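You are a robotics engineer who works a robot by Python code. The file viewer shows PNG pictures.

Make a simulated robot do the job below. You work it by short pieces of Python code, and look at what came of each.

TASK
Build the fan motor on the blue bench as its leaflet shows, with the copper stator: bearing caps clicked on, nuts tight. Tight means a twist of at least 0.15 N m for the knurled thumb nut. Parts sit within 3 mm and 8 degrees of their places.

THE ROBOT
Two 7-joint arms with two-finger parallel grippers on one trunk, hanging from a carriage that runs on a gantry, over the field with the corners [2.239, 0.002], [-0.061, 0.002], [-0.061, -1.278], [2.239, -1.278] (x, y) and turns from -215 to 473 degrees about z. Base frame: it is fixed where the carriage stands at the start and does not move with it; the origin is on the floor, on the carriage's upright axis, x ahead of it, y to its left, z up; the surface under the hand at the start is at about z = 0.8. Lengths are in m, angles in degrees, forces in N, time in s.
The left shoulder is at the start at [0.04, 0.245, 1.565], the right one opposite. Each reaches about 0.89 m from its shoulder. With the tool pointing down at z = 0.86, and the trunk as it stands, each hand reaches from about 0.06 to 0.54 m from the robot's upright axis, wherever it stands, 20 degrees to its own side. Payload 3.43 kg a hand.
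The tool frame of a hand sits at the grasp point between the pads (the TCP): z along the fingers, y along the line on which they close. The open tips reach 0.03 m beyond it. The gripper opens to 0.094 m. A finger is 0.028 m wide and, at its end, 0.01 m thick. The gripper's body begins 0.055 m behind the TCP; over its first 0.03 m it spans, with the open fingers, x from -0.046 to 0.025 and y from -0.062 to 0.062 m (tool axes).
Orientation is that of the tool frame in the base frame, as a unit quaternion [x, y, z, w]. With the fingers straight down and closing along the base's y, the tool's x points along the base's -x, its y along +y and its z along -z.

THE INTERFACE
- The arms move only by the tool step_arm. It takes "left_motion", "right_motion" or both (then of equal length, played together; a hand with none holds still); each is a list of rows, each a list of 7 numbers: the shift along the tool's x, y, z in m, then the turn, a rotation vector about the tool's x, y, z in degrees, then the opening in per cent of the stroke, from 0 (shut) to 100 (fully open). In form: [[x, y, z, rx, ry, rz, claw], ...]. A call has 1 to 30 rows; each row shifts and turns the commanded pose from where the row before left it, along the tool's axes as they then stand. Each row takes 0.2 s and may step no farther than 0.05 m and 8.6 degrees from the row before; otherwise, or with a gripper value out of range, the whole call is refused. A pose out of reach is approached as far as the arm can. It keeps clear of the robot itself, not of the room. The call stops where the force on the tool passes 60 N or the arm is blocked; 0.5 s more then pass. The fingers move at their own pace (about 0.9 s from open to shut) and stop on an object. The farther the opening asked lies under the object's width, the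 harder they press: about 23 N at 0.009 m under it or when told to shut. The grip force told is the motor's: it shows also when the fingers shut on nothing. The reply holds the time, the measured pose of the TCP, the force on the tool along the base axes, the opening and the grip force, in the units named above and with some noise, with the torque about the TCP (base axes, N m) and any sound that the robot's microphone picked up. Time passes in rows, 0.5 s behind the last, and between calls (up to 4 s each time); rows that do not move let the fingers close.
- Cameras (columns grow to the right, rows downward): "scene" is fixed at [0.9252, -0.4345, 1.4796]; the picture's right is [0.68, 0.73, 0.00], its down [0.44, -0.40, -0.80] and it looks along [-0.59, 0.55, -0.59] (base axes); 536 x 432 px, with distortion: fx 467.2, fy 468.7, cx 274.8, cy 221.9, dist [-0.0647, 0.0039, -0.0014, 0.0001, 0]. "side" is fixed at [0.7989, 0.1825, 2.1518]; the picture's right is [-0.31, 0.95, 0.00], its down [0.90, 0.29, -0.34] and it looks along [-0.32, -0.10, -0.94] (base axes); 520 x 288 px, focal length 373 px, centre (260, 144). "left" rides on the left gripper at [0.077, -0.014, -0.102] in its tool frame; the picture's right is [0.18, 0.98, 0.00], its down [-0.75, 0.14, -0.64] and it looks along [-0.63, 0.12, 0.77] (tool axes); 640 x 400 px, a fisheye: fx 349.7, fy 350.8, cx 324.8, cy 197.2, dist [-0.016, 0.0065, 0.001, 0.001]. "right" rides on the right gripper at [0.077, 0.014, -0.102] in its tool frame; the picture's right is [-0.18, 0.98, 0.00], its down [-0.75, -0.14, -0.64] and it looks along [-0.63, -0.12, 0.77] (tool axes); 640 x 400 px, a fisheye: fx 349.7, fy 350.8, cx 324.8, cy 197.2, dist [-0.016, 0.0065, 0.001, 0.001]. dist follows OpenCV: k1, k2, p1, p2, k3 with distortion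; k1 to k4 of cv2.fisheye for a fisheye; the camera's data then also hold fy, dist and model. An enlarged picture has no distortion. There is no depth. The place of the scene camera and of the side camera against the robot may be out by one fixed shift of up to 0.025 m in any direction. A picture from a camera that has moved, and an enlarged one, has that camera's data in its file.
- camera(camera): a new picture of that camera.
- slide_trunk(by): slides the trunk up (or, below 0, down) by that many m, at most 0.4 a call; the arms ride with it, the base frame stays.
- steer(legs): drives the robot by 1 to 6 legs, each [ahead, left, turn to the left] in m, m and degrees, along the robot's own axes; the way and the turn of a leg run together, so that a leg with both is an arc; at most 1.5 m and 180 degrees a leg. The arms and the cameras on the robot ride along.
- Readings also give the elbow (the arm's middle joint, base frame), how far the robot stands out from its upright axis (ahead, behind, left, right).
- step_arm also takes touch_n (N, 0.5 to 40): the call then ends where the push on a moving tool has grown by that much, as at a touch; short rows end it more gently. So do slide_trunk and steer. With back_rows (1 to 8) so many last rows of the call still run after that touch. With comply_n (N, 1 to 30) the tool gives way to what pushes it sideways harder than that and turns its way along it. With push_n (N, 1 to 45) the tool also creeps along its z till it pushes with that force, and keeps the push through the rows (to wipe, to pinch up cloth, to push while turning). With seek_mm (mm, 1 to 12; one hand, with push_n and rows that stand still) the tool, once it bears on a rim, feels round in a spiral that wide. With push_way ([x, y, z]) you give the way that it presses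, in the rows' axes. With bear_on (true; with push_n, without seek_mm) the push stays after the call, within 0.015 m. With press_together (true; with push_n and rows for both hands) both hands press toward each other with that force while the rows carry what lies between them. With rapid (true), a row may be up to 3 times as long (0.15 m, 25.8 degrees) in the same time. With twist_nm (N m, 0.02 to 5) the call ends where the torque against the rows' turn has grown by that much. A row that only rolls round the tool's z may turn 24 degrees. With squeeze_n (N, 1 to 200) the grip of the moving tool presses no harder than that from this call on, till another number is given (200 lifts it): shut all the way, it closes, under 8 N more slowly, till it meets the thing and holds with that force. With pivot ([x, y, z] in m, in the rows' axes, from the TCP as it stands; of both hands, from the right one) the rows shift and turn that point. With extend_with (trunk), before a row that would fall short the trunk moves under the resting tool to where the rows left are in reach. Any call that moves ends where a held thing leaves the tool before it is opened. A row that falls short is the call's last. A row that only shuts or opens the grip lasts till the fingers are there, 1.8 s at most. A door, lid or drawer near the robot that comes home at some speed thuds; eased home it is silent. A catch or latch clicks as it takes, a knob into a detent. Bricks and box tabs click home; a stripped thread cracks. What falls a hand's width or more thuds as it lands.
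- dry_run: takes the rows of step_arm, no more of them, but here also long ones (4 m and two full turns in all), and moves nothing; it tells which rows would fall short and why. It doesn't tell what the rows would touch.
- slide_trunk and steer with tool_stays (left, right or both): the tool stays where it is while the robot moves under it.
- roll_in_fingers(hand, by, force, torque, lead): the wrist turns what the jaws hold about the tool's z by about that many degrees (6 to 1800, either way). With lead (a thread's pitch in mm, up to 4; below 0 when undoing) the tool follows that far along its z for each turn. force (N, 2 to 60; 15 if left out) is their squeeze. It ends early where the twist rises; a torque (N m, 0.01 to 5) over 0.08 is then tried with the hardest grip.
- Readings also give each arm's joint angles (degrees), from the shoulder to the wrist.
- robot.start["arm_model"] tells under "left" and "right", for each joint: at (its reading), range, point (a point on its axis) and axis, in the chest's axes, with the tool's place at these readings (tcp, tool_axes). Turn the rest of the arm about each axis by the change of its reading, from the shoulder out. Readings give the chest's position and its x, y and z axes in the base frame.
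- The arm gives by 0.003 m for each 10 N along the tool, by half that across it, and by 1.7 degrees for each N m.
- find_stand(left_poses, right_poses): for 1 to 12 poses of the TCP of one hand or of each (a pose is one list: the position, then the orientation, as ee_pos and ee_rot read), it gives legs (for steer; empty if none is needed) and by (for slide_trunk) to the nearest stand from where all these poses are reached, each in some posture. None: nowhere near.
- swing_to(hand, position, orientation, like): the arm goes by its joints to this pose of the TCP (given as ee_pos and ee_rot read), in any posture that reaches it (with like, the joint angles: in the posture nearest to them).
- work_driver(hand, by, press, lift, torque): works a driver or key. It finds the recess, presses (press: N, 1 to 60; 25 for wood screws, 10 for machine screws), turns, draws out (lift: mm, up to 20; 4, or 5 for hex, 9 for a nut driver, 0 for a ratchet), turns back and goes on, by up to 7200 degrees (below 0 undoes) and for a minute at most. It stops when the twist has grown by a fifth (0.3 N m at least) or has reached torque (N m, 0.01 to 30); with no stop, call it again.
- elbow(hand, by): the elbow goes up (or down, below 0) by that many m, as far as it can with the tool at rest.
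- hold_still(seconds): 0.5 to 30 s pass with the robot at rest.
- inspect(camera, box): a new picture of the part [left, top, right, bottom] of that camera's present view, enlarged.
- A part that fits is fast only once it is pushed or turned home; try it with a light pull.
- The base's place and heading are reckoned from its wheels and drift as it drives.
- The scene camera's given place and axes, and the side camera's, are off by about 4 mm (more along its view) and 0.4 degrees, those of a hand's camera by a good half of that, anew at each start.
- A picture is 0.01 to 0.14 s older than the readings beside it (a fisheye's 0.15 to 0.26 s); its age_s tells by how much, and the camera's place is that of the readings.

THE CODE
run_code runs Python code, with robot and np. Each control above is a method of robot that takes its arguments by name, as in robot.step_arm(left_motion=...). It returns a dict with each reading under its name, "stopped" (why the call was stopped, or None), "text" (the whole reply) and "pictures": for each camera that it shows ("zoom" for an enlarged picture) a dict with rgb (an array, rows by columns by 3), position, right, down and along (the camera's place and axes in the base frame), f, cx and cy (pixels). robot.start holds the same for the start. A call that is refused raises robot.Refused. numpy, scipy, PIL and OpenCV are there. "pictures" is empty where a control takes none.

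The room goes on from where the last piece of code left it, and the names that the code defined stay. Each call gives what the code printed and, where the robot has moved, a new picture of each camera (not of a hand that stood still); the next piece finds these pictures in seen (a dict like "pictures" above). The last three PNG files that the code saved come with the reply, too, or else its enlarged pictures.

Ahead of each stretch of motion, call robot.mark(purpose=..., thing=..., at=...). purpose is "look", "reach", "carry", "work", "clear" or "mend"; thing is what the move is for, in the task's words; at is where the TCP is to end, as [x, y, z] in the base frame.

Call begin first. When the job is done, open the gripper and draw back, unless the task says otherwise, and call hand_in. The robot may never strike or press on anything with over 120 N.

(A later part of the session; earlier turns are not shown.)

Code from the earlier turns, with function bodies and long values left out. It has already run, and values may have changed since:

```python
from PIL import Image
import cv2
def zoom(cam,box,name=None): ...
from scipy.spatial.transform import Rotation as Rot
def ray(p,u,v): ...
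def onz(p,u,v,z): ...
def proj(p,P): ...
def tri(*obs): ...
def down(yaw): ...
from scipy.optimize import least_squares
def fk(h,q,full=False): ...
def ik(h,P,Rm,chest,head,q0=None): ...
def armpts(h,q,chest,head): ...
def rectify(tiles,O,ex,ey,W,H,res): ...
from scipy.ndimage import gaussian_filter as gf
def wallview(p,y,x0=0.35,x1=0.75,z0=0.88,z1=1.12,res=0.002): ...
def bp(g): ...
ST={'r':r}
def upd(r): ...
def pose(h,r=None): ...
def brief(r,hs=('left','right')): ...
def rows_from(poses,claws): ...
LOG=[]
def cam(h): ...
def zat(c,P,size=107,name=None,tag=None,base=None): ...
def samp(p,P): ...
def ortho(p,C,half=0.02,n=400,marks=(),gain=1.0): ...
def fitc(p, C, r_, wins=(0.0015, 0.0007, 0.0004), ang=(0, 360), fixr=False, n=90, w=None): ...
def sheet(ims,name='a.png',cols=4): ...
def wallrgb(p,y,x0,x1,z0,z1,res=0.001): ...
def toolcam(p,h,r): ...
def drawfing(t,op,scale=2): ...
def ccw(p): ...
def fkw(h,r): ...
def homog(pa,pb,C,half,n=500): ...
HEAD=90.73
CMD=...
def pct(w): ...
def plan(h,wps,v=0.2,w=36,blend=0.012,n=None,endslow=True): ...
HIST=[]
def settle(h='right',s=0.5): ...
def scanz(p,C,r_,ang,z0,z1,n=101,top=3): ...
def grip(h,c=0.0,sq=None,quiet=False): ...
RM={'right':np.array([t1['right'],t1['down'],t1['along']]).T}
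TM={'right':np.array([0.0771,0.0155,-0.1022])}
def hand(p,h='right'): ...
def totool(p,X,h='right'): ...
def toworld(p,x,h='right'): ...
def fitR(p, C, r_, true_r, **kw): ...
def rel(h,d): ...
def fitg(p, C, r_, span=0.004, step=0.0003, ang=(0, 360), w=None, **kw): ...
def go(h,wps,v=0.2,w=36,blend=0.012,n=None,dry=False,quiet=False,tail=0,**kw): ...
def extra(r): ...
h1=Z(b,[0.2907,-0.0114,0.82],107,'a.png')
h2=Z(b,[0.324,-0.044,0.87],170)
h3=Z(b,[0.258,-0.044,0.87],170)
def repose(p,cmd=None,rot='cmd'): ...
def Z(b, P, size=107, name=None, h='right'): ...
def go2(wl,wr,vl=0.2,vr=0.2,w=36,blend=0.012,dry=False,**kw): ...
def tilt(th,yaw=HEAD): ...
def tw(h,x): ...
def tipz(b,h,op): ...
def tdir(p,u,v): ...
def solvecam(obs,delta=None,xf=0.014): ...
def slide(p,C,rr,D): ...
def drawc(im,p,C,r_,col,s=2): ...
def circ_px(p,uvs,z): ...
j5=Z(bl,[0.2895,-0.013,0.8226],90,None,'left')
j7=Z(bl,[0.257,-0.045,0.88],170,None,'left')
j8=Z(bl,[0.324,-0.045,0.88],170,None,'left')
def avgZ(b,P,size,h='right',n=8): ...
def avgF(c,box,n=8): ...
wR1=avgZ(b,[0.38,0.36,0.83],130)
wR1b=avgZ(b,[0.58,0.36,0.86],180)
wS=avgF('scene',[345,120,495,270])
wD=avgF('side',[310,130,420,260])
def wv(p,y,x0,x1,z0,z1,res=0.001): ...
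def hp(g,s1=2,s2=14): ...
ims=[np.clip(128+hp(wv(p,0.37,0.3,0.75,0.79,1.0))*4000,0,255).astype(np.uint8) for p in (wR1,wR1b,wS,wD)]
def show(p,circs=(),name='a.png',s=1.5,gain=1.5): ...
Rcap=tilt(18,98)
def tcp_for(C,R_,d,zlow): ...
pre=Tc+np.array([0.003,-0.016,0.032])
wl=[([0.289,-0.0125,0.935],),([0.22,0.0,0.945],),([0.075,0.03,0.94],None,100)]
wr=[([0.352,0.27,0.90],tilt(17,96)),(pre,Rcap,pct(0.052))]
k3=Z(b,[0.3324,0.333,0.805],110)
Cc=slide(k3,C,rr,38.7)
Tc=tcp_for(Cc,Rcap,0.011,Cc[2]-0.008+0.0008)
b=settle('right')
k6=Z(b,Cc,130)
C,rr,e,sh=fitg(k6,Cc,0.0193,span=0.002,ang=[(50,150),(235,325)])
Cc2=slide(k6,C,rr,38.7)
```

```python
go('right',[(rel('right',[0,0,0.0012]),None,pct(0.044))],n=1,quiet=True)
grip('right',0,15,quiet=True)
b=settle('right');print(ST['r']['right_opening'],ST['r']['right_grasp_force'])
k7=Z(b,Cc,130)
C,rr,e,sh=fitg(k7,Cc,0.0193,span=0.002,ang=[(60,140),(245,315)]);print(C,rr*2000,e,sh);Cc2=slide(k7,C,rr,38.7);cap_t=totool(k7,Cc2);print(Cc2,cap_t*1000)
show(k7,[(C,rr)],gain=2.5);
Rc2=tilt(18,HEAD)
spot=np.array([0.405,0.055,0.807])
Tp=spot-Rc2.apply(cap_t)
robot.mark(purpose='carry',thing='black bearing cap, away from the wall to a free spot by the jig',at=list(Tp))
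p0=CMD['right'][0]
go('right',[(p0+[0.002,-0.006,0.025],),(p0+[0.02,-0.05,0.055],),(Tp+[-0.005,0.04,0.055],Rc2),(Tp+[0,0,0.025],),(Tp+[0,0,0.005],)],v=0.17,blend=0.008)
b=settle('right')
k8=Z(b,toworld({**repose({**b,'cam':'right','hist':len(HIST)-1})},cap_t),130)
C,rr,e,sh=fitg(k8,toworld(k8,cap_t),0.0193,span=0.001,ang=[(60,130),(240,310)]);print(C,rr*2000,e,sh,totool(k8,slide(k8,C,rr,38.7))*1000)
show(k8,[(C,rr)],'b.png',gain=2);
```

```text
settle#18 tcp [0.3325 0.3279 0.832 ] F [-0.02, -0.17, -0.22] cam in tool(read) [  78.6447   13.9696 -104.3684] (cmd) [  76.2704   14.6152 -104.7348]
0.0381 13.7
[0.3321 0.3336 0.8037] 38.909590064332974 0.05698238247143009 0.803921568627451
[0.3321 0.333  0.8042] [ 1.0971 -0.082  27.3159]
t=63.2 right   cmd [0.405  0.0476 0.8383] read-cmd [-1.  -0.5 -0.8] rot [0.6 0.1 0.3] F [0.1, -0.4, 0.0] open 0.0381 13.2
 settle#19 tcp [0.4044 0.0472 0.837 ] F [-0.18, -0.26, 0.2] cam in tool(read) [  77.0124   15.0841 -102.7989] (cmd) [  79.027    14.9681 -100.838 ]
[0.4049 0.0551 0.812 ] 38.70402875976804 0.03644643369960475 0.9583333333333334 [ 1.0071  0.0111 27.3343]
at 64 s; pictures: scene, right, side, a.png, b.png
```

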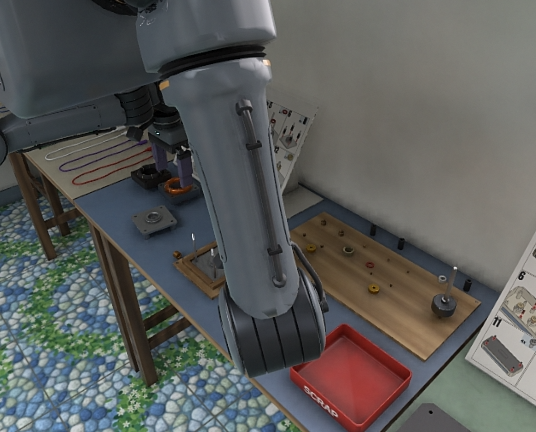

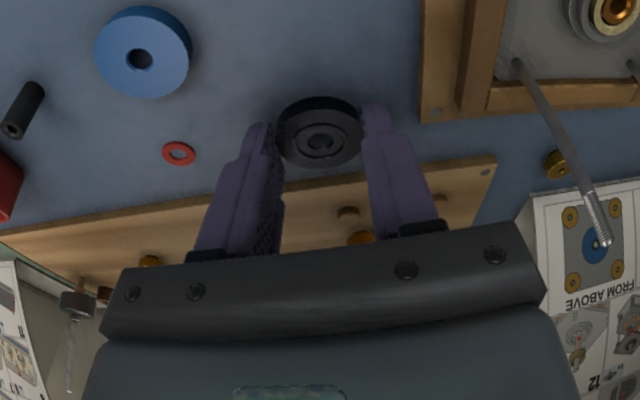

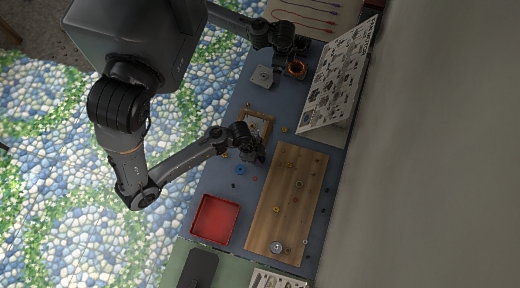

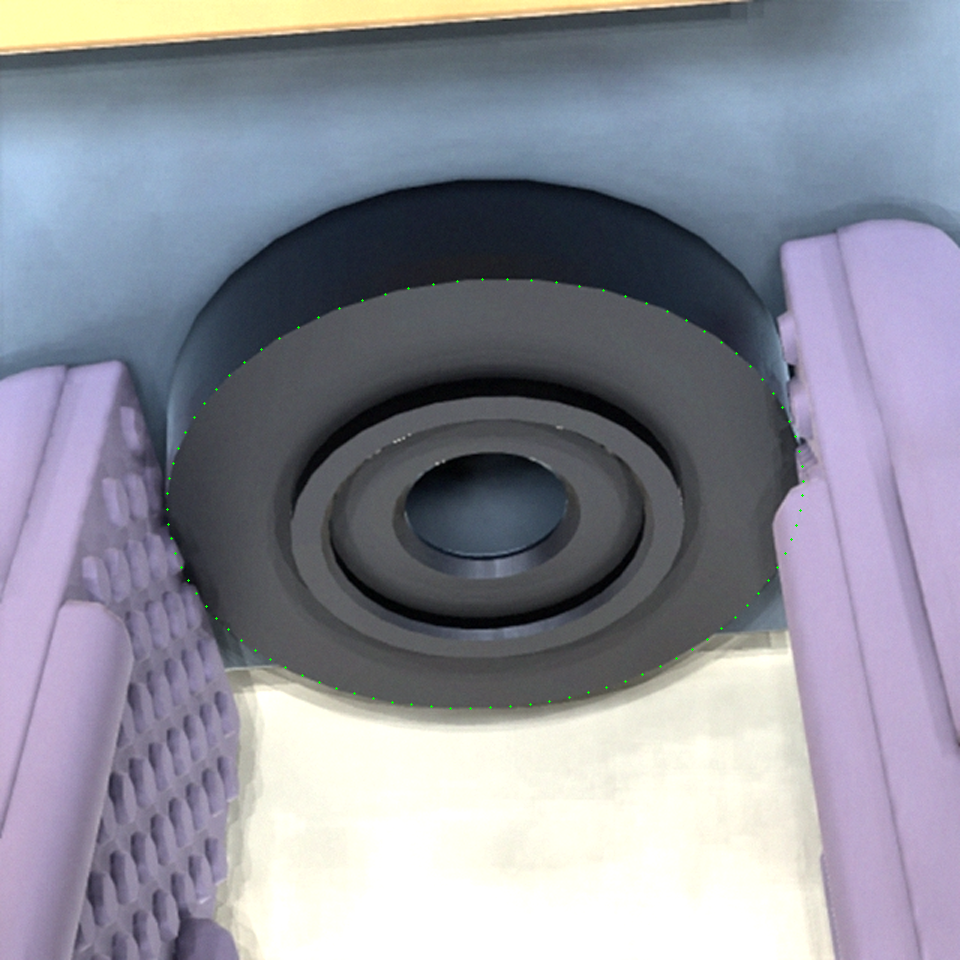

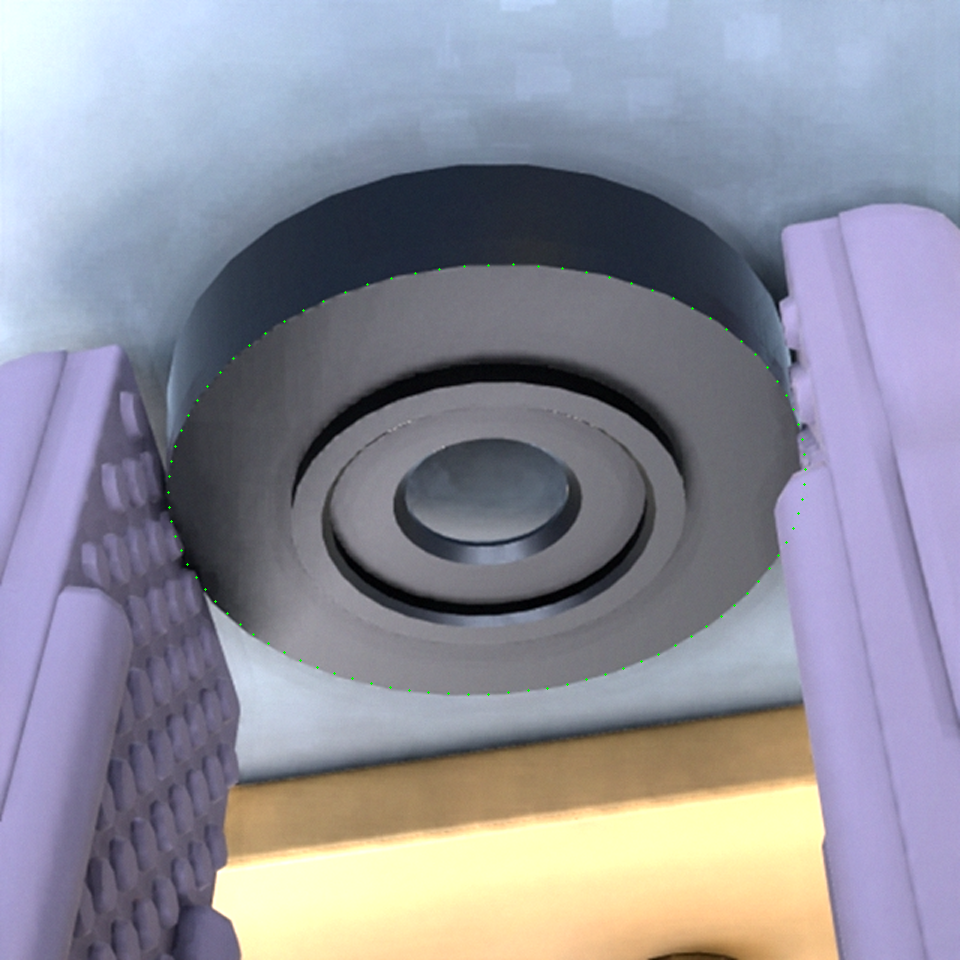

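```python
TM['right']=np.array([0.0779,0.0162,-0.1041])
cap_t=cap_t+np.array([0.0008,0,-0.0019])
go('right',[(rel('right',[0,0,-0.007]),)],v=0.015,touch_n=3)
zb=tw('right',cap_t)-[0,0,0.008];print('cap bottom',zb)
grip('right',pct(0.049),quiet=True)
Cc=tw('right',cap_t)
up=np.array([Cc[0],Cc[1],Cc[2]-0.008+0.032])
robot.mark(purpose='reach',thing='black bearing cap, upright grip',at=list(up))
go('right',[((CMD['right'][0]+up)/2+[0,0,0.003],tilt(9)),(up,down(HEAD))],v=0.05,w=30,blend=0.002)
b=settle('right')
k9=Z(b,Cc,130)
C,rr,e,sh=fitg(k9,Cc,0.0194,span=0.003,ang=[(40,150),(220,330)]);print(C,rr*2000,e,sh);Cc2=slide(k9,C,rr,38.85);print(Cc2,totool(k9,Cc2)*1000)
show(k9,[(C,rr)],gain=2);
```

```text
t=65.4 right STOP: stopped in row 5 (right hand): the force on the tool changed by as much as was asked; the commanded pose now lies on the row's line, as far along as the tool got cmd [0.405  0.0476 0.8322] read-cmd [ 1.6  1.8 -0. ] rot [0.6 0.1 0.3] F [1.0, 0.2, 1.0] open 0.0381 13.6
cap bottom [0.405  0.0537 0.7995]
t=67.6 right   cmd [0.405  0.0537 0.8315] read-cmd [-0.1  0.3  0.9] rot [0.4 0.1 0.4] F [-1.3, 0.5, 0.2] open 0.0492 0.2
 settle#20 tcp [0.4045 0.0539 0.8324] F [0.1, 0.03, 0.05] cam in tool(read) [  76.7145   13.9739 -102.8274] (cmd) [  77.2825   13.8029 -103.2484]
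[0.4049 0.0532 0.8075] 38.6776360391379 0.041816662449184125 0.9054054054054054
[0.405  0.0536 0.8069] [ 0.0678  0.0658 24.5709]
at 68 s; pictures: scene, right, side, a.png
```

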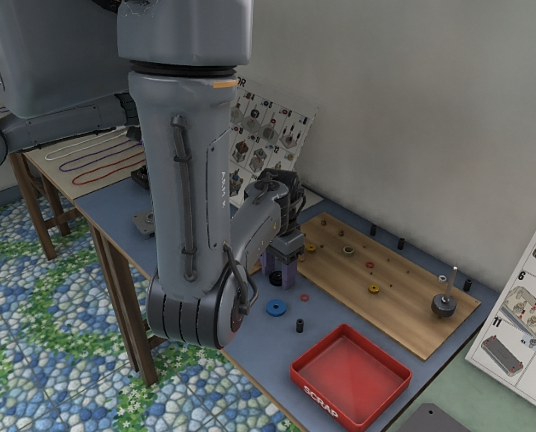

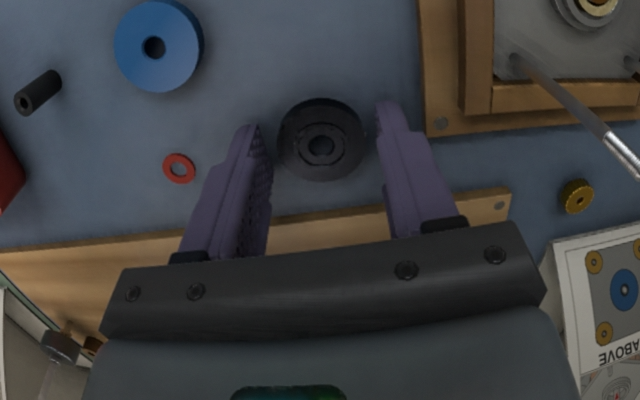

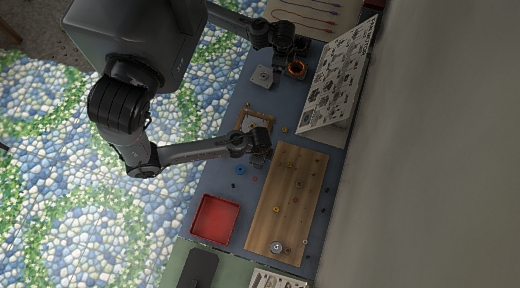

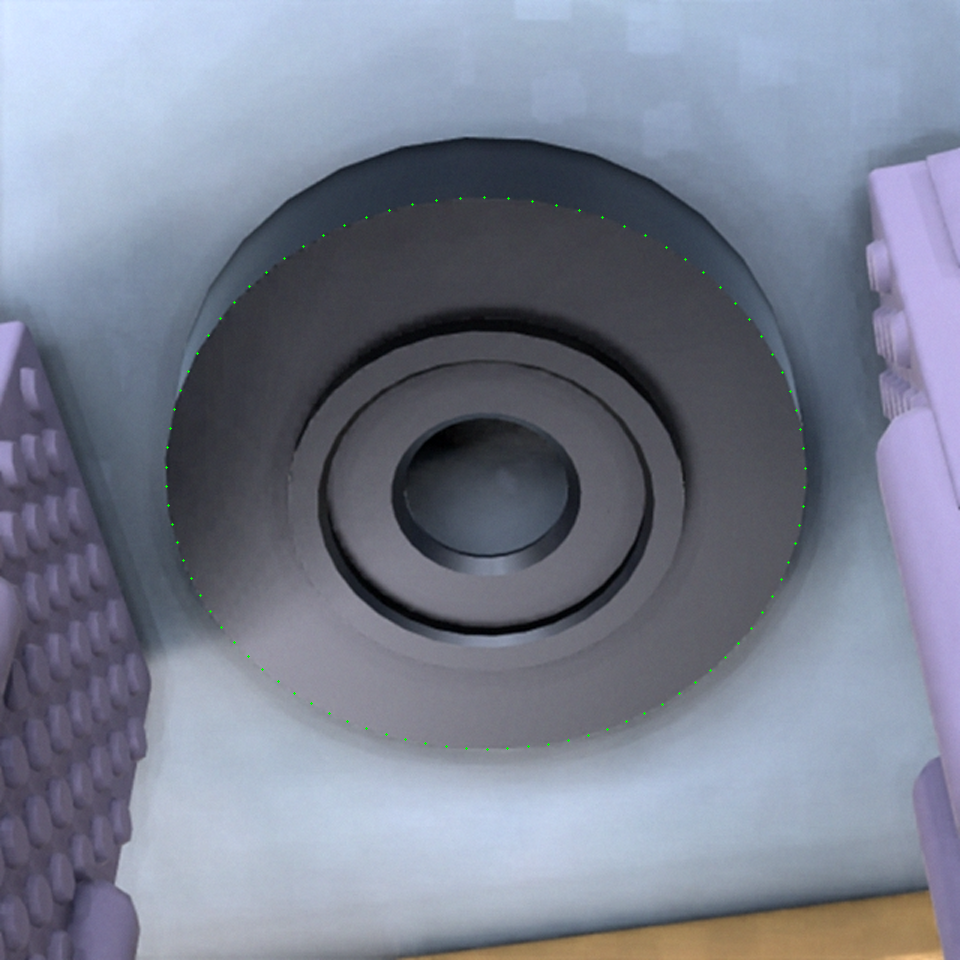

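```python
def rotres(h='right'):
    x=[y for y in HIST if y['h']==h][-1];c=x['cmd'][1]
    a=np.degrees((pose(h,x['r'])[1]*c.inv()).as_rotvec());bb=np.degrees((Rot.from_matrix(ccw(x['b']))*RM[h].inv()*c.inv()).as_rotvec())
    return a.round(2),bb.round(2)
print(rotres())
go('right',[(rel('right',[0,0,-0.001]),None,pct(0.045))],n=1,quiet=True)
grip('right',0,200,quiet=True);print(ST['r']['right_opening'],ST['r']['right_grasp_force'])
robot.mark(purpose='carry',thing='black bearing cap onto the seat',at=[0.2903,-0.013,0.859])
go('right',[([0.403,0.048,0.858],),([0.392,-0.003,0.866],),([0.372,-0.013,0.866],),([0.298,-0.013,0.865],),([0.2903,-0.013,0.860],)],v=0.14,blend=0.005)
b=settle('right');print(rotres())
m1=Z(b,[0.2903,-0.013,0.83],150)
C,rr,e,sh=fitg(m1,tw('right',[0,0,0.0236]),0.0194,span=0.002,ang=[(50,135),(230,315)]);print(C,rr*2000,e,sh);Cc2=slide(m1,C,rr,38.85);cap_t=totool(m1,Cc2);print(Cc2,cap_t*1000)
show(m1,[(C,rr),([0.2903,-0.013,0.8219],0.01638),([0.2903,-0.013,0.817],0.0194)],gain=1.6);
m2=Z(b,[0.324,-0.045,0.87],150);m3=Z(b,[0.257,-0.045,0.87],150)
```

```text
(array([0.4 , 0.08, 0.4 ]), array([0.36, 0.09, 0.33]))
0.0378 23.3
t=71.7 right   cmd [ 0.2903 -0.013   0.86  ] read-cmd [-0.7  0.4  1.3] rot [0.4 0.1 0.4] F [-0.8, 0.3, 0.2] open 0.0378 23.0
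 settle#21 tcp [ 0.2896 -0.0125  0.8614] F [-0.07, -0.24, -0.33] cam in tool(read) [  77.1158   13.9816 -102.6303] (cmd) [  77.4281   13.9876 -103.5   ]
(array([0.4 , 0.08, 0.4 ]), array([0.37, 0.12, 0.37]))
[ 0.2904 -0.0132  0.8364] 38.80291351778424 0.024168671687151838 1.0
[ 0.2904 -0.0131  0.8362] [ 0.1387 -0.0976 23.755 ]
at 72 s; pictures: scene, right, side, a.png
```

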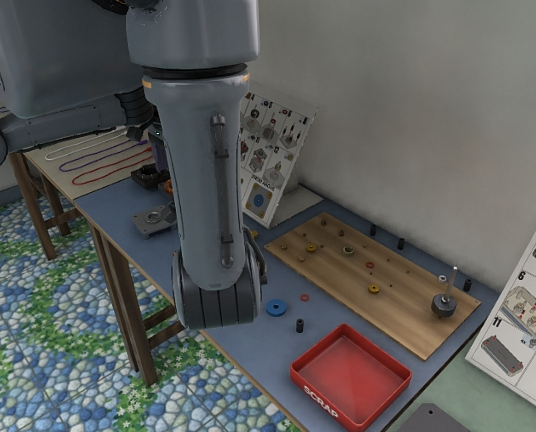

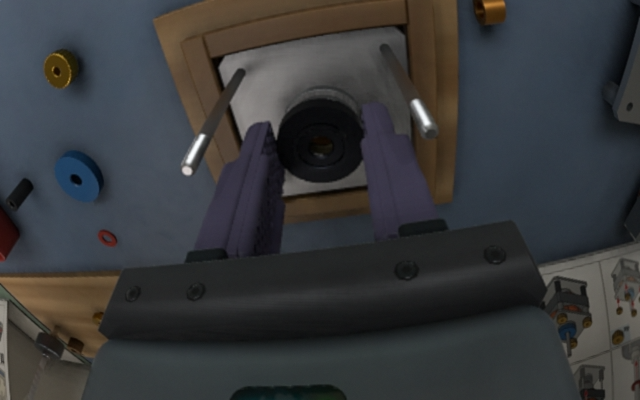

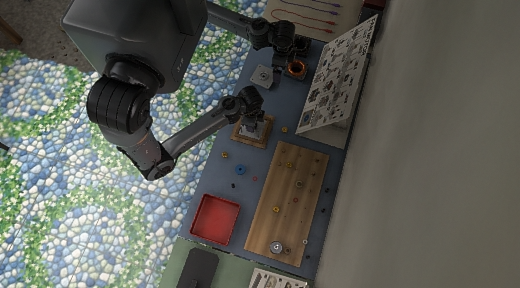

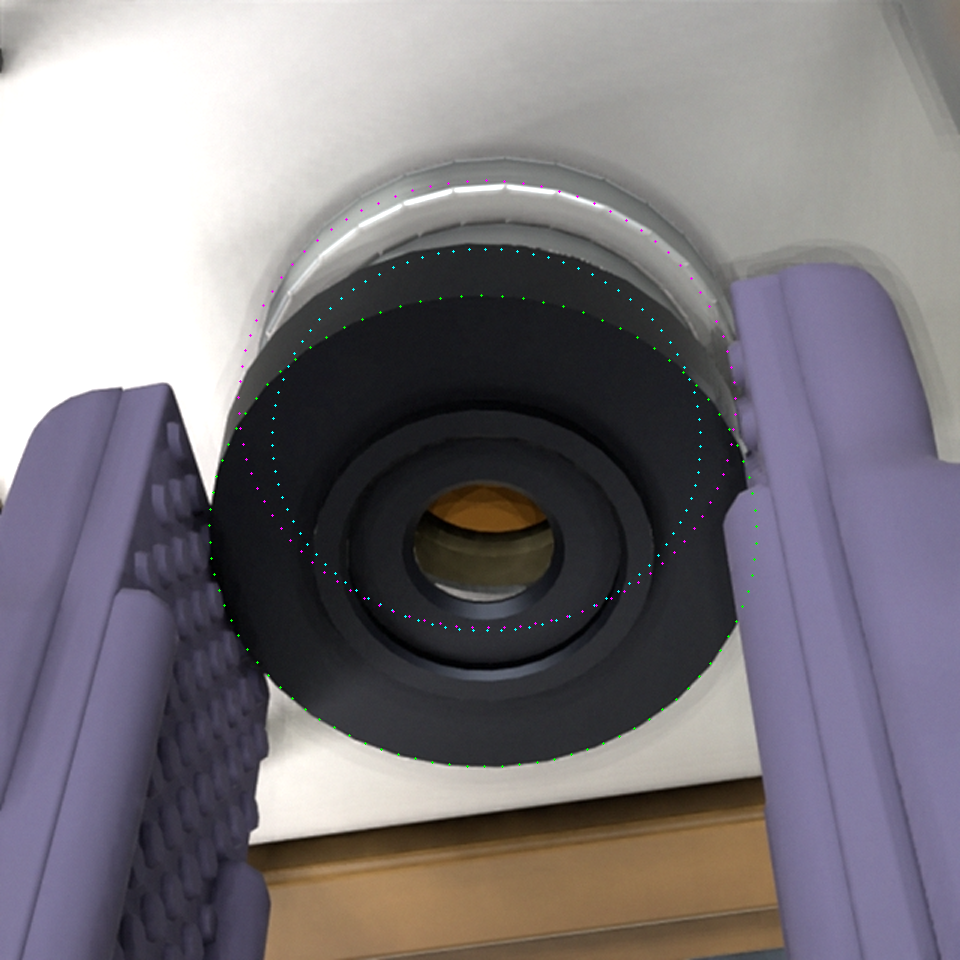

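```python
def repose(p,cmd=None,rot='meas'):
    h=p['cam'];x=HIST[p['hist']] if cmd is None else None;c=cmd or x['cmd'];q=dict(p)
    if x is not None and rot=='meas':
        R_=Rot.concatenate([pose(h,x['r'])[1],Rot.from_matrix(ccw(x['b']))*RM[h].inv()]).mean()
    else: R_=c[1]
    M=(R_*RM[h]).as_matrix();q['right'],q['down'],q['along']=M[:,0],M[:,1],M[:,2]
    q['position']=c[0]+R_.apply(TM[h]);return q
def studtop(p,guess,span=0.004):
    C,rr,e,sh=fitg(p,guess,0.00168,span=span,step=0.0002,wins=(0.0003,0.0002));return C,rr,e,sh
ims=[];res=[]
for ps,(seatp,FRp,FLp) in (('R',(h1,h2,h3)),('L',(j5,j8,j7))):
    seatp,FRp,FLp=[repose(x) for x in (seatp,FRp,FLp)]
    Cs,rr,e,sh=fitg(seatp,[0.290,-0.013,0.822],0.01343,span=0.002,w=(1,1,1));Cs=slide(seatp,Cs,rr,26.85);print(ps,'seat',Cs,e,sh)
    T_=[]
    for p,sx in((FRp,1),(FLp,-1)):
        C,rr,e,sh=studtop(p,[Cs[0]+sx*0.033,Cs[1]-0.033,0.887]);print('  ',C,rr*2000,e,sh);T_.append(C);ims.append(ortho(p,C,0.008,300,[(C,rr)]))
    o=seatp['position']
    def f(x):
        out=[]
        for C,sx in zip(T_,(1,-1)):
            X=Cs+Rot.from_euler('z',x[1],degrees=True).apply([sx*x[0],-x[0],0])/1000+[0,0,x[2]/1000]
            Y=o+(C-o)*(X[2]-o[2])/(C[2]-o[2]);out+=list((X-Y)[:2]*1000)
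        return out
    s=least_squares(f,[33,0,66]);print('   a,psi,H',s.x,s.fun)
    s=least_squares(lambda x:f([33,x[0],x[1]]),[0,66]);print('   a=33: psi,H',s.x,s.fun)
sheet(ims)
```

```text
R seat [ 0.2902 -0.0129  0.8217] 0.018718710501086817 1.0
   [ 0.3242 -0.0443  0.887 ] 3.0679463303002192 0.019521997111814657 1.0
   [ 0.258  -0.0471  0.887 ] 3.1744364026108736 0.08397017459805904 0.8
   a,psi,H [32.9639  1.9649 65.593 ] [ 0.2162 -0.3153  0.3153  0.2162]
   a=33: psi,H [ 1.9631 65.6043] [ 0.2582 -0.3461  0.2774  0.1846]
L seat [ 0.2893 -0.0128  0.8221] 0.0246411240706337 0.9666666666666667
   [ 0.3224 -0.0485  0.887 ] 3.0842086831469904 0.0832361097128885 0.7333333333333333
   [ 0.2577 -0.0468  0.887 ] 2.8558411185888435 0.10121114798811148 0.6888888888888889
   a,psi,H [33.4011 -0.7088 61.0573] [-0.6171  0.3894 -0.3894 -0.6171]
   a=33: psi,H [-0.7295 60.9197] [-1.044   0.7307  0.0693 -0.2641]
at 72 s; pictures: a.png
```

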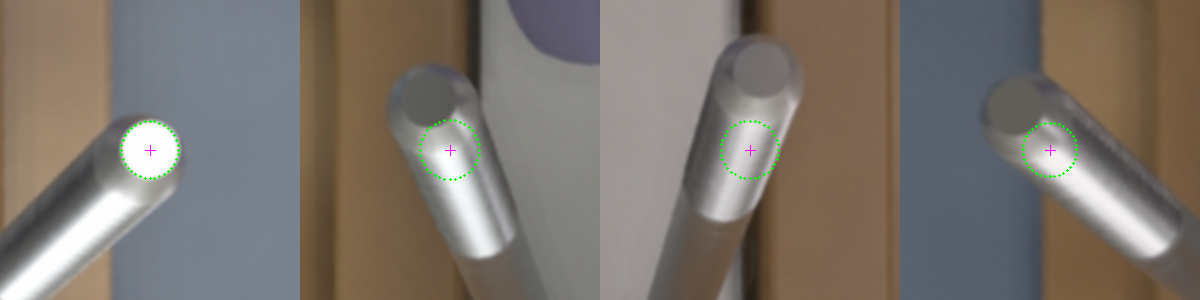

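```python
def studtop(p,guess,span=0.004):
    g=np.arange(-span,span+1e-9,0.00012);X,Y=np.meshgrid(g,g);O=np.stack([X.ravel(),Y.ravel(),0*X.ravel()],1)+np.array(guess,float)
    a=np.radians(np.arange(0,360,15));U=np.stack([np.cos(a),np.sin(a),0*a],1)
    ins=np.concatenate([samp(p,O[:,None,:]+U[None]*r_).mean(-1) for r_ in(0.0003,0.0008,0.00125)],1)
    out=samp(p,O[:,None,:]+U[None]*0.0018).mean(-1)
    m=ins.mean(1,keepdims=True)
    sc_=np.nan_to_num(np.sqrt(np.abs(out-m)).mean(1)/(ins.std(1)+2.0))
    return fitc(p,O[sc_.argmax()],0.00153,wins=(0.00025,0.00018),n=48)
ims=[]
for ps,(seatp,FRp,FLp) in (('R',(h1,h2,h3)),('L',(j5,j8,j7))):
    seatp,FRp,FLp=[repose(x) for x in (seatp,FRp,FLp)]
    Cs,rr,e,sh=fitg(seatp,[0.290,-0.013,0.822],0.01343,span=0.002,w=(1,1,1));Cs=slide(seatp,Cs,rr,26.85);print(ps,'seat',Cs,e,sh)
    T_=[]
    for p,sx in((FRp,1),(FLp,-1)):
        C,rr,e,sh=studtop(p,[Cs[0]+sx*0.033,Cs[1]-0.032,0.888]);print('  ',C,rr*2000,e,sh);T_.append(C);ims.append(ortho(p,C,0.008,300,[(C,rr)]))
    o=seatp['position']
    s=least_squares(f,[33,0,66]);print('   a,psi,H',s.x,s.fun)
    s=least_squares(lambda x:f([33,x[0],x[1]]),[0,66]);print('   a=33: psi,H',s.x,s.fun)
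sheet(ims)
```

```text
R seat [ 0.2902 -0.0129  0.8217] 0.018718710501086817 1.0
   [ 0.3237 -0.0448  0.888 ] 3.0405086862858424 0.019187687465239404 1.0
   [ 0.257  -0.0449  0.888 ] 2.971313472889478 0.03337273060553846 0.9166666666666666
   a,psi,H [32.6961 -0.0274 68.0663] [ 0.053  -0.0782  0.0782  0.053 ]
   a=33: psi,H [-0.0413 68.1693] [ 0.3998 -0.3433 -0.2532 -0.1958]
L seat [ 0.2893 -0.0128  0.8221] 0.0246411240706337 0.9666666666666667
   [ 0.3229 -0.0447  0.888 ] 2.9548185467540566 0.015247114027868987 1.0
   [ 0.2564 -0.0449  0.888 ] 2.9891868737645324 0.02756112046128857 0.9375
   a,psi,H [32.7008  0.6031 67.5289] [-0.2743  0.1703 -0.1703 -0.2743]
   a=33: psi,H [ 0.62   67.6428] [ 0.0539 -0.0676 -0.5118 -0.5382]
at 72 s; pictures: a.png
```

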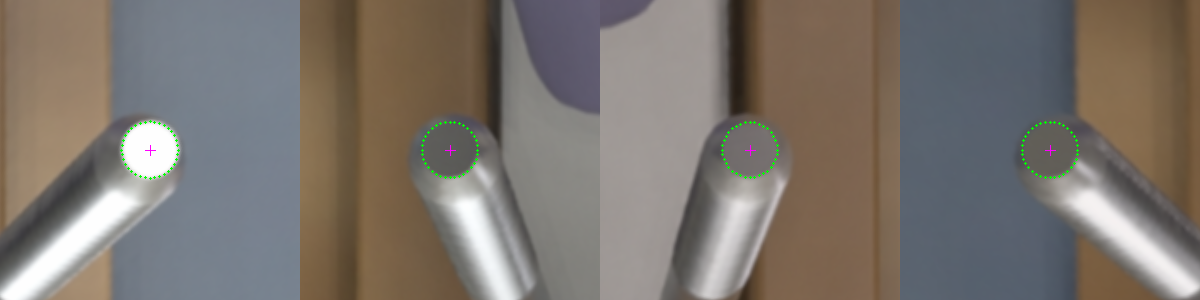

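```python
LM={'right':dict(FR=np.array([0.03275,-0.0328,0.06807]),FL=np.array([-0.03262,-0.03263,0.06807])),
    'left':dict(FR=np.array([0.0328,-0.03218,0.06753]),FL=np.array([-0.03251,-0.03331,0.06753]))}
# exact landmark offsets from the reference stops
for hh,(seatp,FRp,FLp),Hh in (('right',(h1,h2,h3),0.06807),('left',(j5,j8,j7),0.0678)):
    seatp,FRp,FLp=[repose(x) for x in (seatp,FRp,FLp)]
    Cs,rr,e,sh=fitg(seatp,[0.290,-0.013,0.822],0.01343,span=0.002,w=(1,1,1));Cs=slide(seatp,Cs,rr,26.85);o=seatp['position']
    for k,p,sx in(('FR',FRp,1),('FL',FLp,-1)):
        C=studtop(p,[Cs[0]+sx*0.033,Cs[1]-0.032,0.888])[0];LM[hh][k]=o+(C-o)*(Cs[2]+Hh-o[2])/(C[2]-o[2])-Cs
print(LM)
SEAT=np.array([0.2902,-0.0129,0.8217])
def locate(b,h='right',keys=('FR','FL'),guess=None,name='c.png',span=0.004):
    S=SEAT if guess is None else guess;A_=np.zeros((3,3));bb=np.zeros(3);ims=[];Ms=[]
    for k in keys:
        p=Z(b,S+LM[h][k],90,None,h);C,rr,e,sh=studtop(p,S+LM[h][k],span);ims.append(ortho(p,C,0.006,200,[(C,rr)]))
        o=p['position'];d=(C-o)/np.linalg.norm(C-o);M=np.eye(3)-np.outer(d,d);A_+=M;bb+=M@(o-LM[h][k]);Ms.append((M,o-LM[h][k],e,sh))
    S=np.linalg.solve(A_,bb)
    print(' seat by studs',S,'res',[(round(float(np.linalg.norm(M@(S-o))*1000),2),round(sh,2)) for M,o,e,sh in Ms])
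    if name: sheet(ims,name,cols=len(ims))
    return S
S=locate(b)
m1=repose(m1)
C,rr,e,sh=fitg(m1,tw('right',[0,0,0.0236]),0.0194,span=0.002,ang=[(50,135),(230,315)]);Cc2=slide(m1,C,rr,38.85);print('cap',Cc2,'err',(Cc2-S)*1000)
```

```text
{'right': {'FR': array([ 0.0326, -0.0326,  0.0681]), 'FL': array([-0.0328, -0.0327,  0.0681])}, 'left': {'FR': array([ 0.0333, -0.0326,  0.0678]), 'FL': array([-0.0321, -0.0329,  0.0678])}}
 seat by studs [ 0.2891 -0.013   0.8216] res [(0.09, 1.0), (0.09, 0.96)]
cap [ 0.2903 -0.0132  0.8367] err [ 1.1645 -0.2487 15.1651]
at 72 s; pictures: c.png
```

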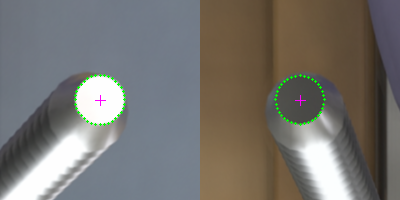

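```python
go('right',[(rel('right',[-0.00115,0.00025,-0.006]),)],v=0.02,n=3)
b=settle('right');S=locate(b,guess=S)
m1=Z(b,S+[0,0,0.008],150)
C,rr,e,sh=fitg(m1,tw('right',cap_t),0.0194,span=0.001,ang=[(50,135),(230,315)]);Cc2=slide(m1,C,rr,38.85);print('cap',Cc2,'err',(Cc2-S)*1000)
show(m1,[(Cc2,0.0194),(S-[0,0,0.0052],0.0193)],gain=1.6);
```

```text
t=73.1 right   cmd [ 0.2892 -0.0127  0.854 ] read-cmd [0.8 1.  1. ] rot [0.2 0.1 0.2] F [0.5, 0.0, -1.2] open 0.0378 23.5
 settle#22 tcp [ 0.2897 -0.0118  0.855 ] F [0.13, 0.1, -0.07] cam in tool(read) [  77.1199   15.5575 -101.1077] (cmd) [  76.6711   14.528  -101.8   ]
 seat by studs [ 0.289  -0.0137  0.8213] res [(0.04, 1.0), (0.04, 1.0)]
cap [ 0.2892 -0.013   0.8307] err [0.1344 0.7168 9.3515]
at 74 s; pictures: scene, right, side, c.png, a.png
```

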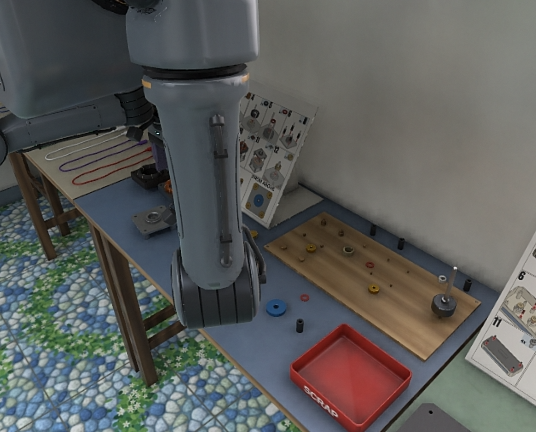

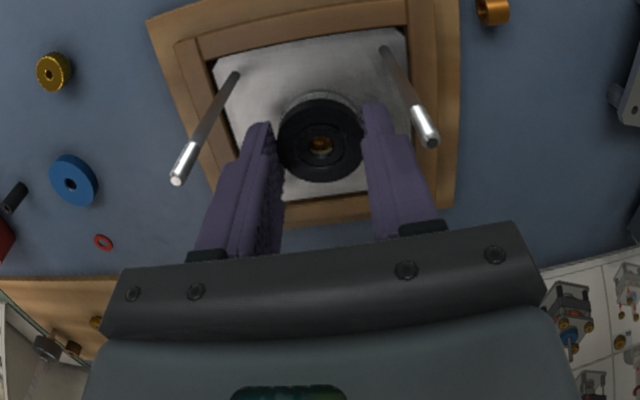

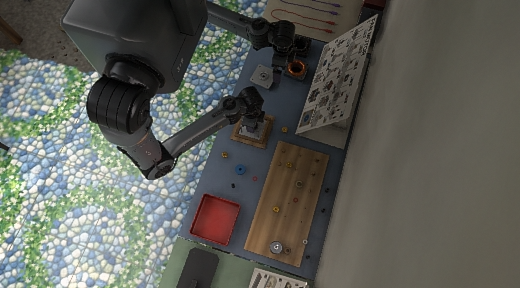

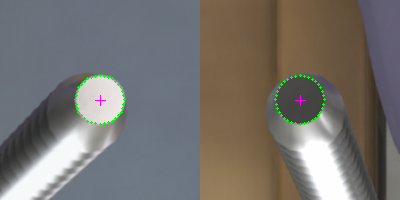

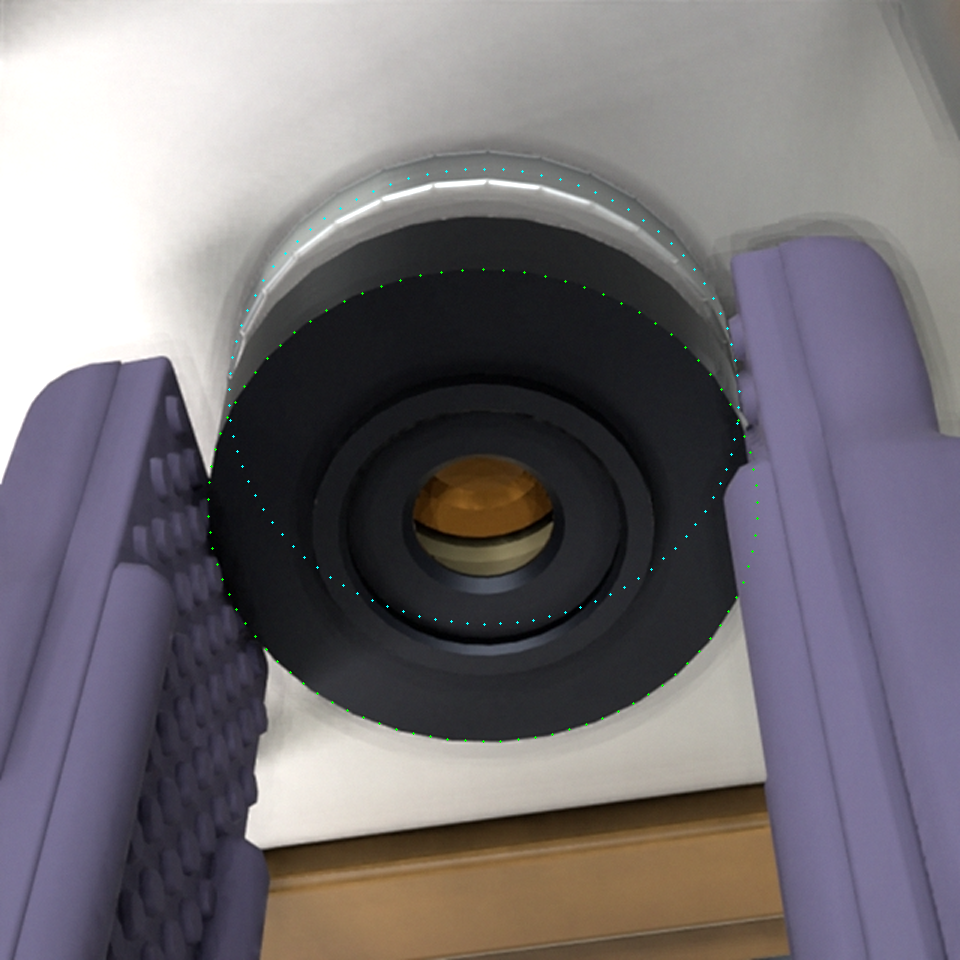

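```python
robot.mark(purpose='work',thing='press the black bearing cap on till it clicks',at=list(rel('right',[0,-0.0006,-0.0065])))
go('right',[(rel('right',[-0.0001,-0.0006,-0.0006]),),(rel('right',[-0.0001,-0.0006,-0.007]),)],v=0.012,blend=0,touch_n=8)
b=settle('right');S=locate(b,guess=S)
m1=Z(b,S+[0,0,0.004],150)
C,rr,e,sh=fitg(m1,tw('right',cap_t),0.0194,span=0.001,ang=[(50,135),(230,315)]);Cc2=slide(m1,C,rr,38.85);print('cap',Cc2,'err',(Cc2-S)*1000,totool(m1,Cc2)*1000)
show(m1,[(Cc2,0.0194)],gain=1.6);
```

```text
t=75.4 right STOP: stopped in row 6 (right hand): the force on the tool changed by as much as was asked; the commanded pose now lies on the row's line, as far along as the tool got cmd [ 0.2891 -0.0133  0.851 ] read-cmd [-1.1  2.6 -0. ] rot [0.4 0.1 0.2] F [-0.1, -0.6, 1.3] open 0.0379 23.8
 settle#23 tcp [ 0.288  -0.0107  0.851 ] F [-0.03, -0.05, 0.8] cam in tool(read) [  78.7544   14.4567 -102.3097] (cmd) [  76.7698   14.6293 -101.8992]
 seat by studs [ 0.2899 -0.0176  0.8243] res [(1.66, 0.88), (1.66, 1.0)]
cap [ 0.289  -0.0136  0.8278] err [-0.8709  3.9188  3.5122] [ 0.4336  0.0038 23.1636]
at 76 s; pictures: scene, right, side, c.png, a.png
```

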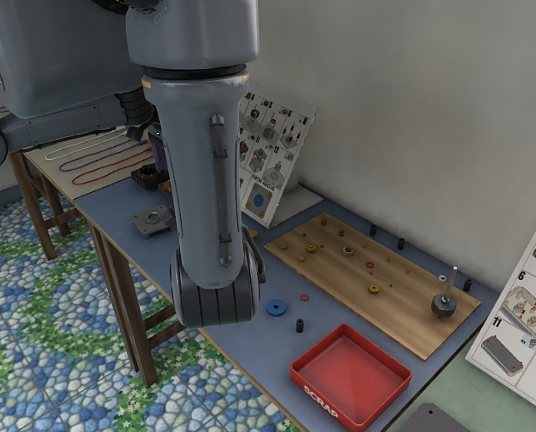

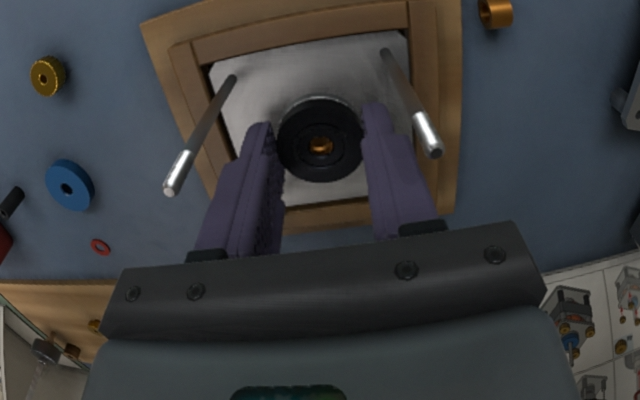

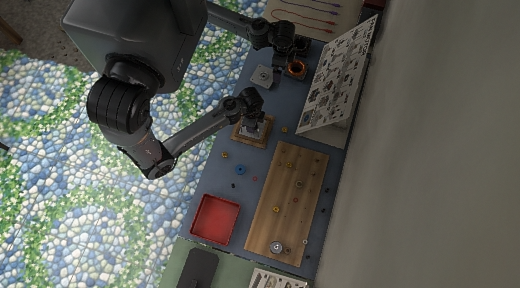

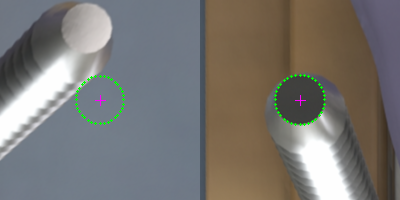

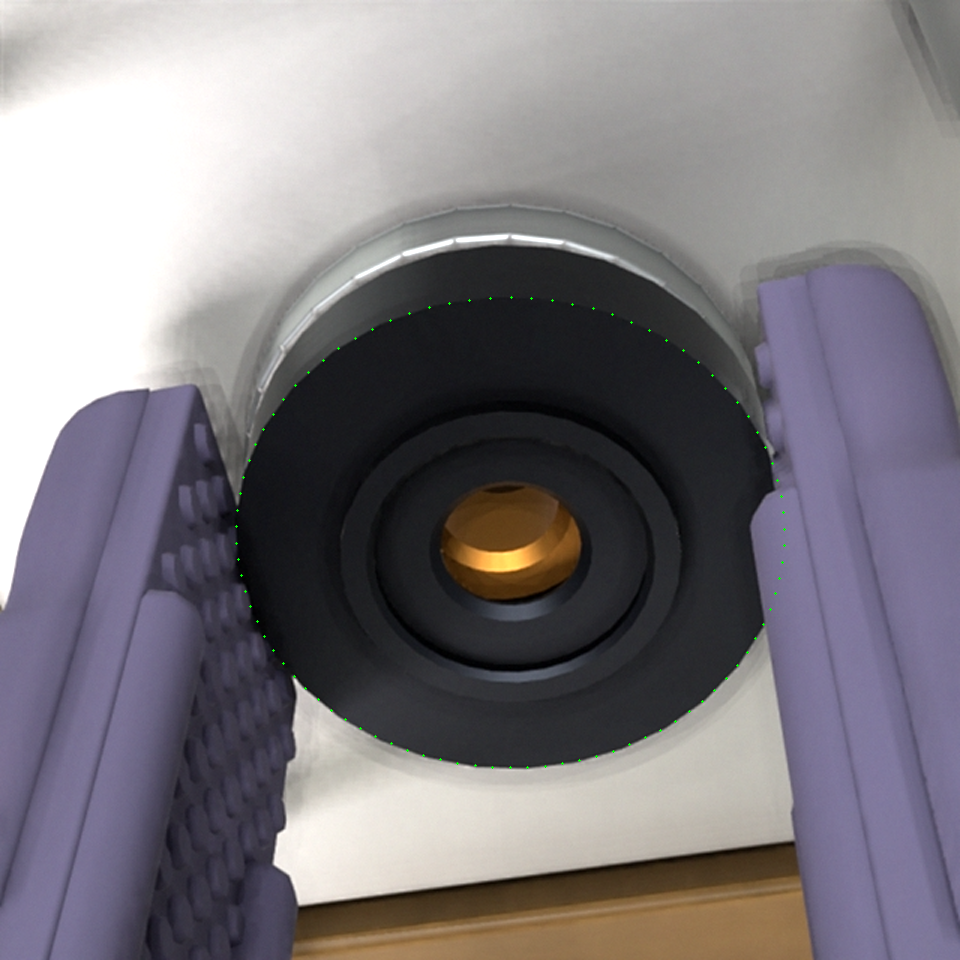

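```python
def studtop(p,guess,span=0.004):
    g=np.arange(-span,span+1e-9,0.00012);X,Y=np.meshgrid(g,g);O=np.stack([X.ravel(),Y.ravel(),0*X.ravel()],1)+np.array(guess,float)
    a=np.radians(np.arange(0,360,15));U=np.stack([np.cos(a),np.sin(a),0*a],1)
    ins=np.concatenate([samp(p,O[:,None,:]+U[None]*r_).mean(-1) for r_ in(0.0003,0.0008,0.0012)],1)
    i2_=samp(p,O[:,None,:]+U[None]*0.0013);out=samp(p,O[:,None,:]+U[None]*0.00175)
    d=np.linalg.norm(out-i2_,axis=2)
    sc_=np.nan_to_num(np.sqrt(np.clip(d-4,0,60)).mean(1)**2/(ins.std(1)+6.0))
    return fitc(p,O[sc_.argmax()],0.00153,wins=(0.00025,0.00018),n=48)
S=locate(b,guess=np.array([0.289,-0.0137,0.8225]));print('err',(Cc2-S)*1000)
```

```text
seat by studs [ 0.2893 -0.0145  0.823 ] res [(0.05, 0.98), (0.05, 1.0)]
err [-0.2927  0.8652  4.8643]
at 76 s; pictures: c.png
```

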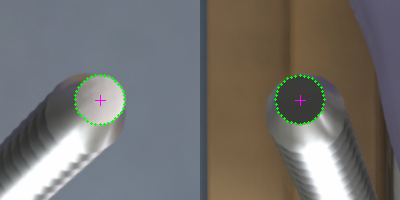

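```python
def push(h,N,rows=4,**kw):
    z0=np.array(ST['r'][h+'_ee_pos'])
    r=upd(robot.step_arm(**{h+'_motion':[[0,0,0,0,0,0,CMD[h][2]]]*rows},push_n=N,**kw))
    print('push',N,'stopped',r['stopped'],'moved',((np.array(r[h+'_ee_pos'])-z0)*1000).round(1),'F',r[h+'_wrist_force'],r.get(h+'_mean force'),'open',r[h+'_opening']);extra(r);return r
r=push('right',25,5)
b=settle('right');S=locate(b,guess=S+[0,0,0.001])
m1=Z(b,S+[0,0,0.004],150)
C,rr,e,sh=fitg(m1,tw('right',cap_t),0.0194,span=0.002,ang=[(50,135),(230,315)]);Cc2=slide(m1,C,rr,38.85);print('cap',Cc2,'err',(Cc2-S)*1000,totool(m1,Cc2)*1000)
show(m1,[(Cc2,0.0194)],gain=1.6);
```

```text
push 25 stopped None moved [ 1.3 -0.7 -4.3] F [5.4, -3.1, 24.3] [4.32, -2.23, 17.92] open 0.0373
 settle#24 tcp [ 0.2893 -0.0114  0.8467] F [5.79, -3.44, 24.3] cam in tool(read) [  78.1157   15.8556 -103.7445] (cmd) [ 76.8647  15.0305 -98.9992]
 seat by studs [ 0.2892 -0.0151  0.8256] res [(0.06, 1.0), (0.06, 1.0)]
cap [ 0.2895 -0.0117  0.8273] err [0.2936 3.3387 1.7382] [-1.4793 -0.4964 23.6804]
at 78 s; pictures: scene, side, c.png, a.png
```

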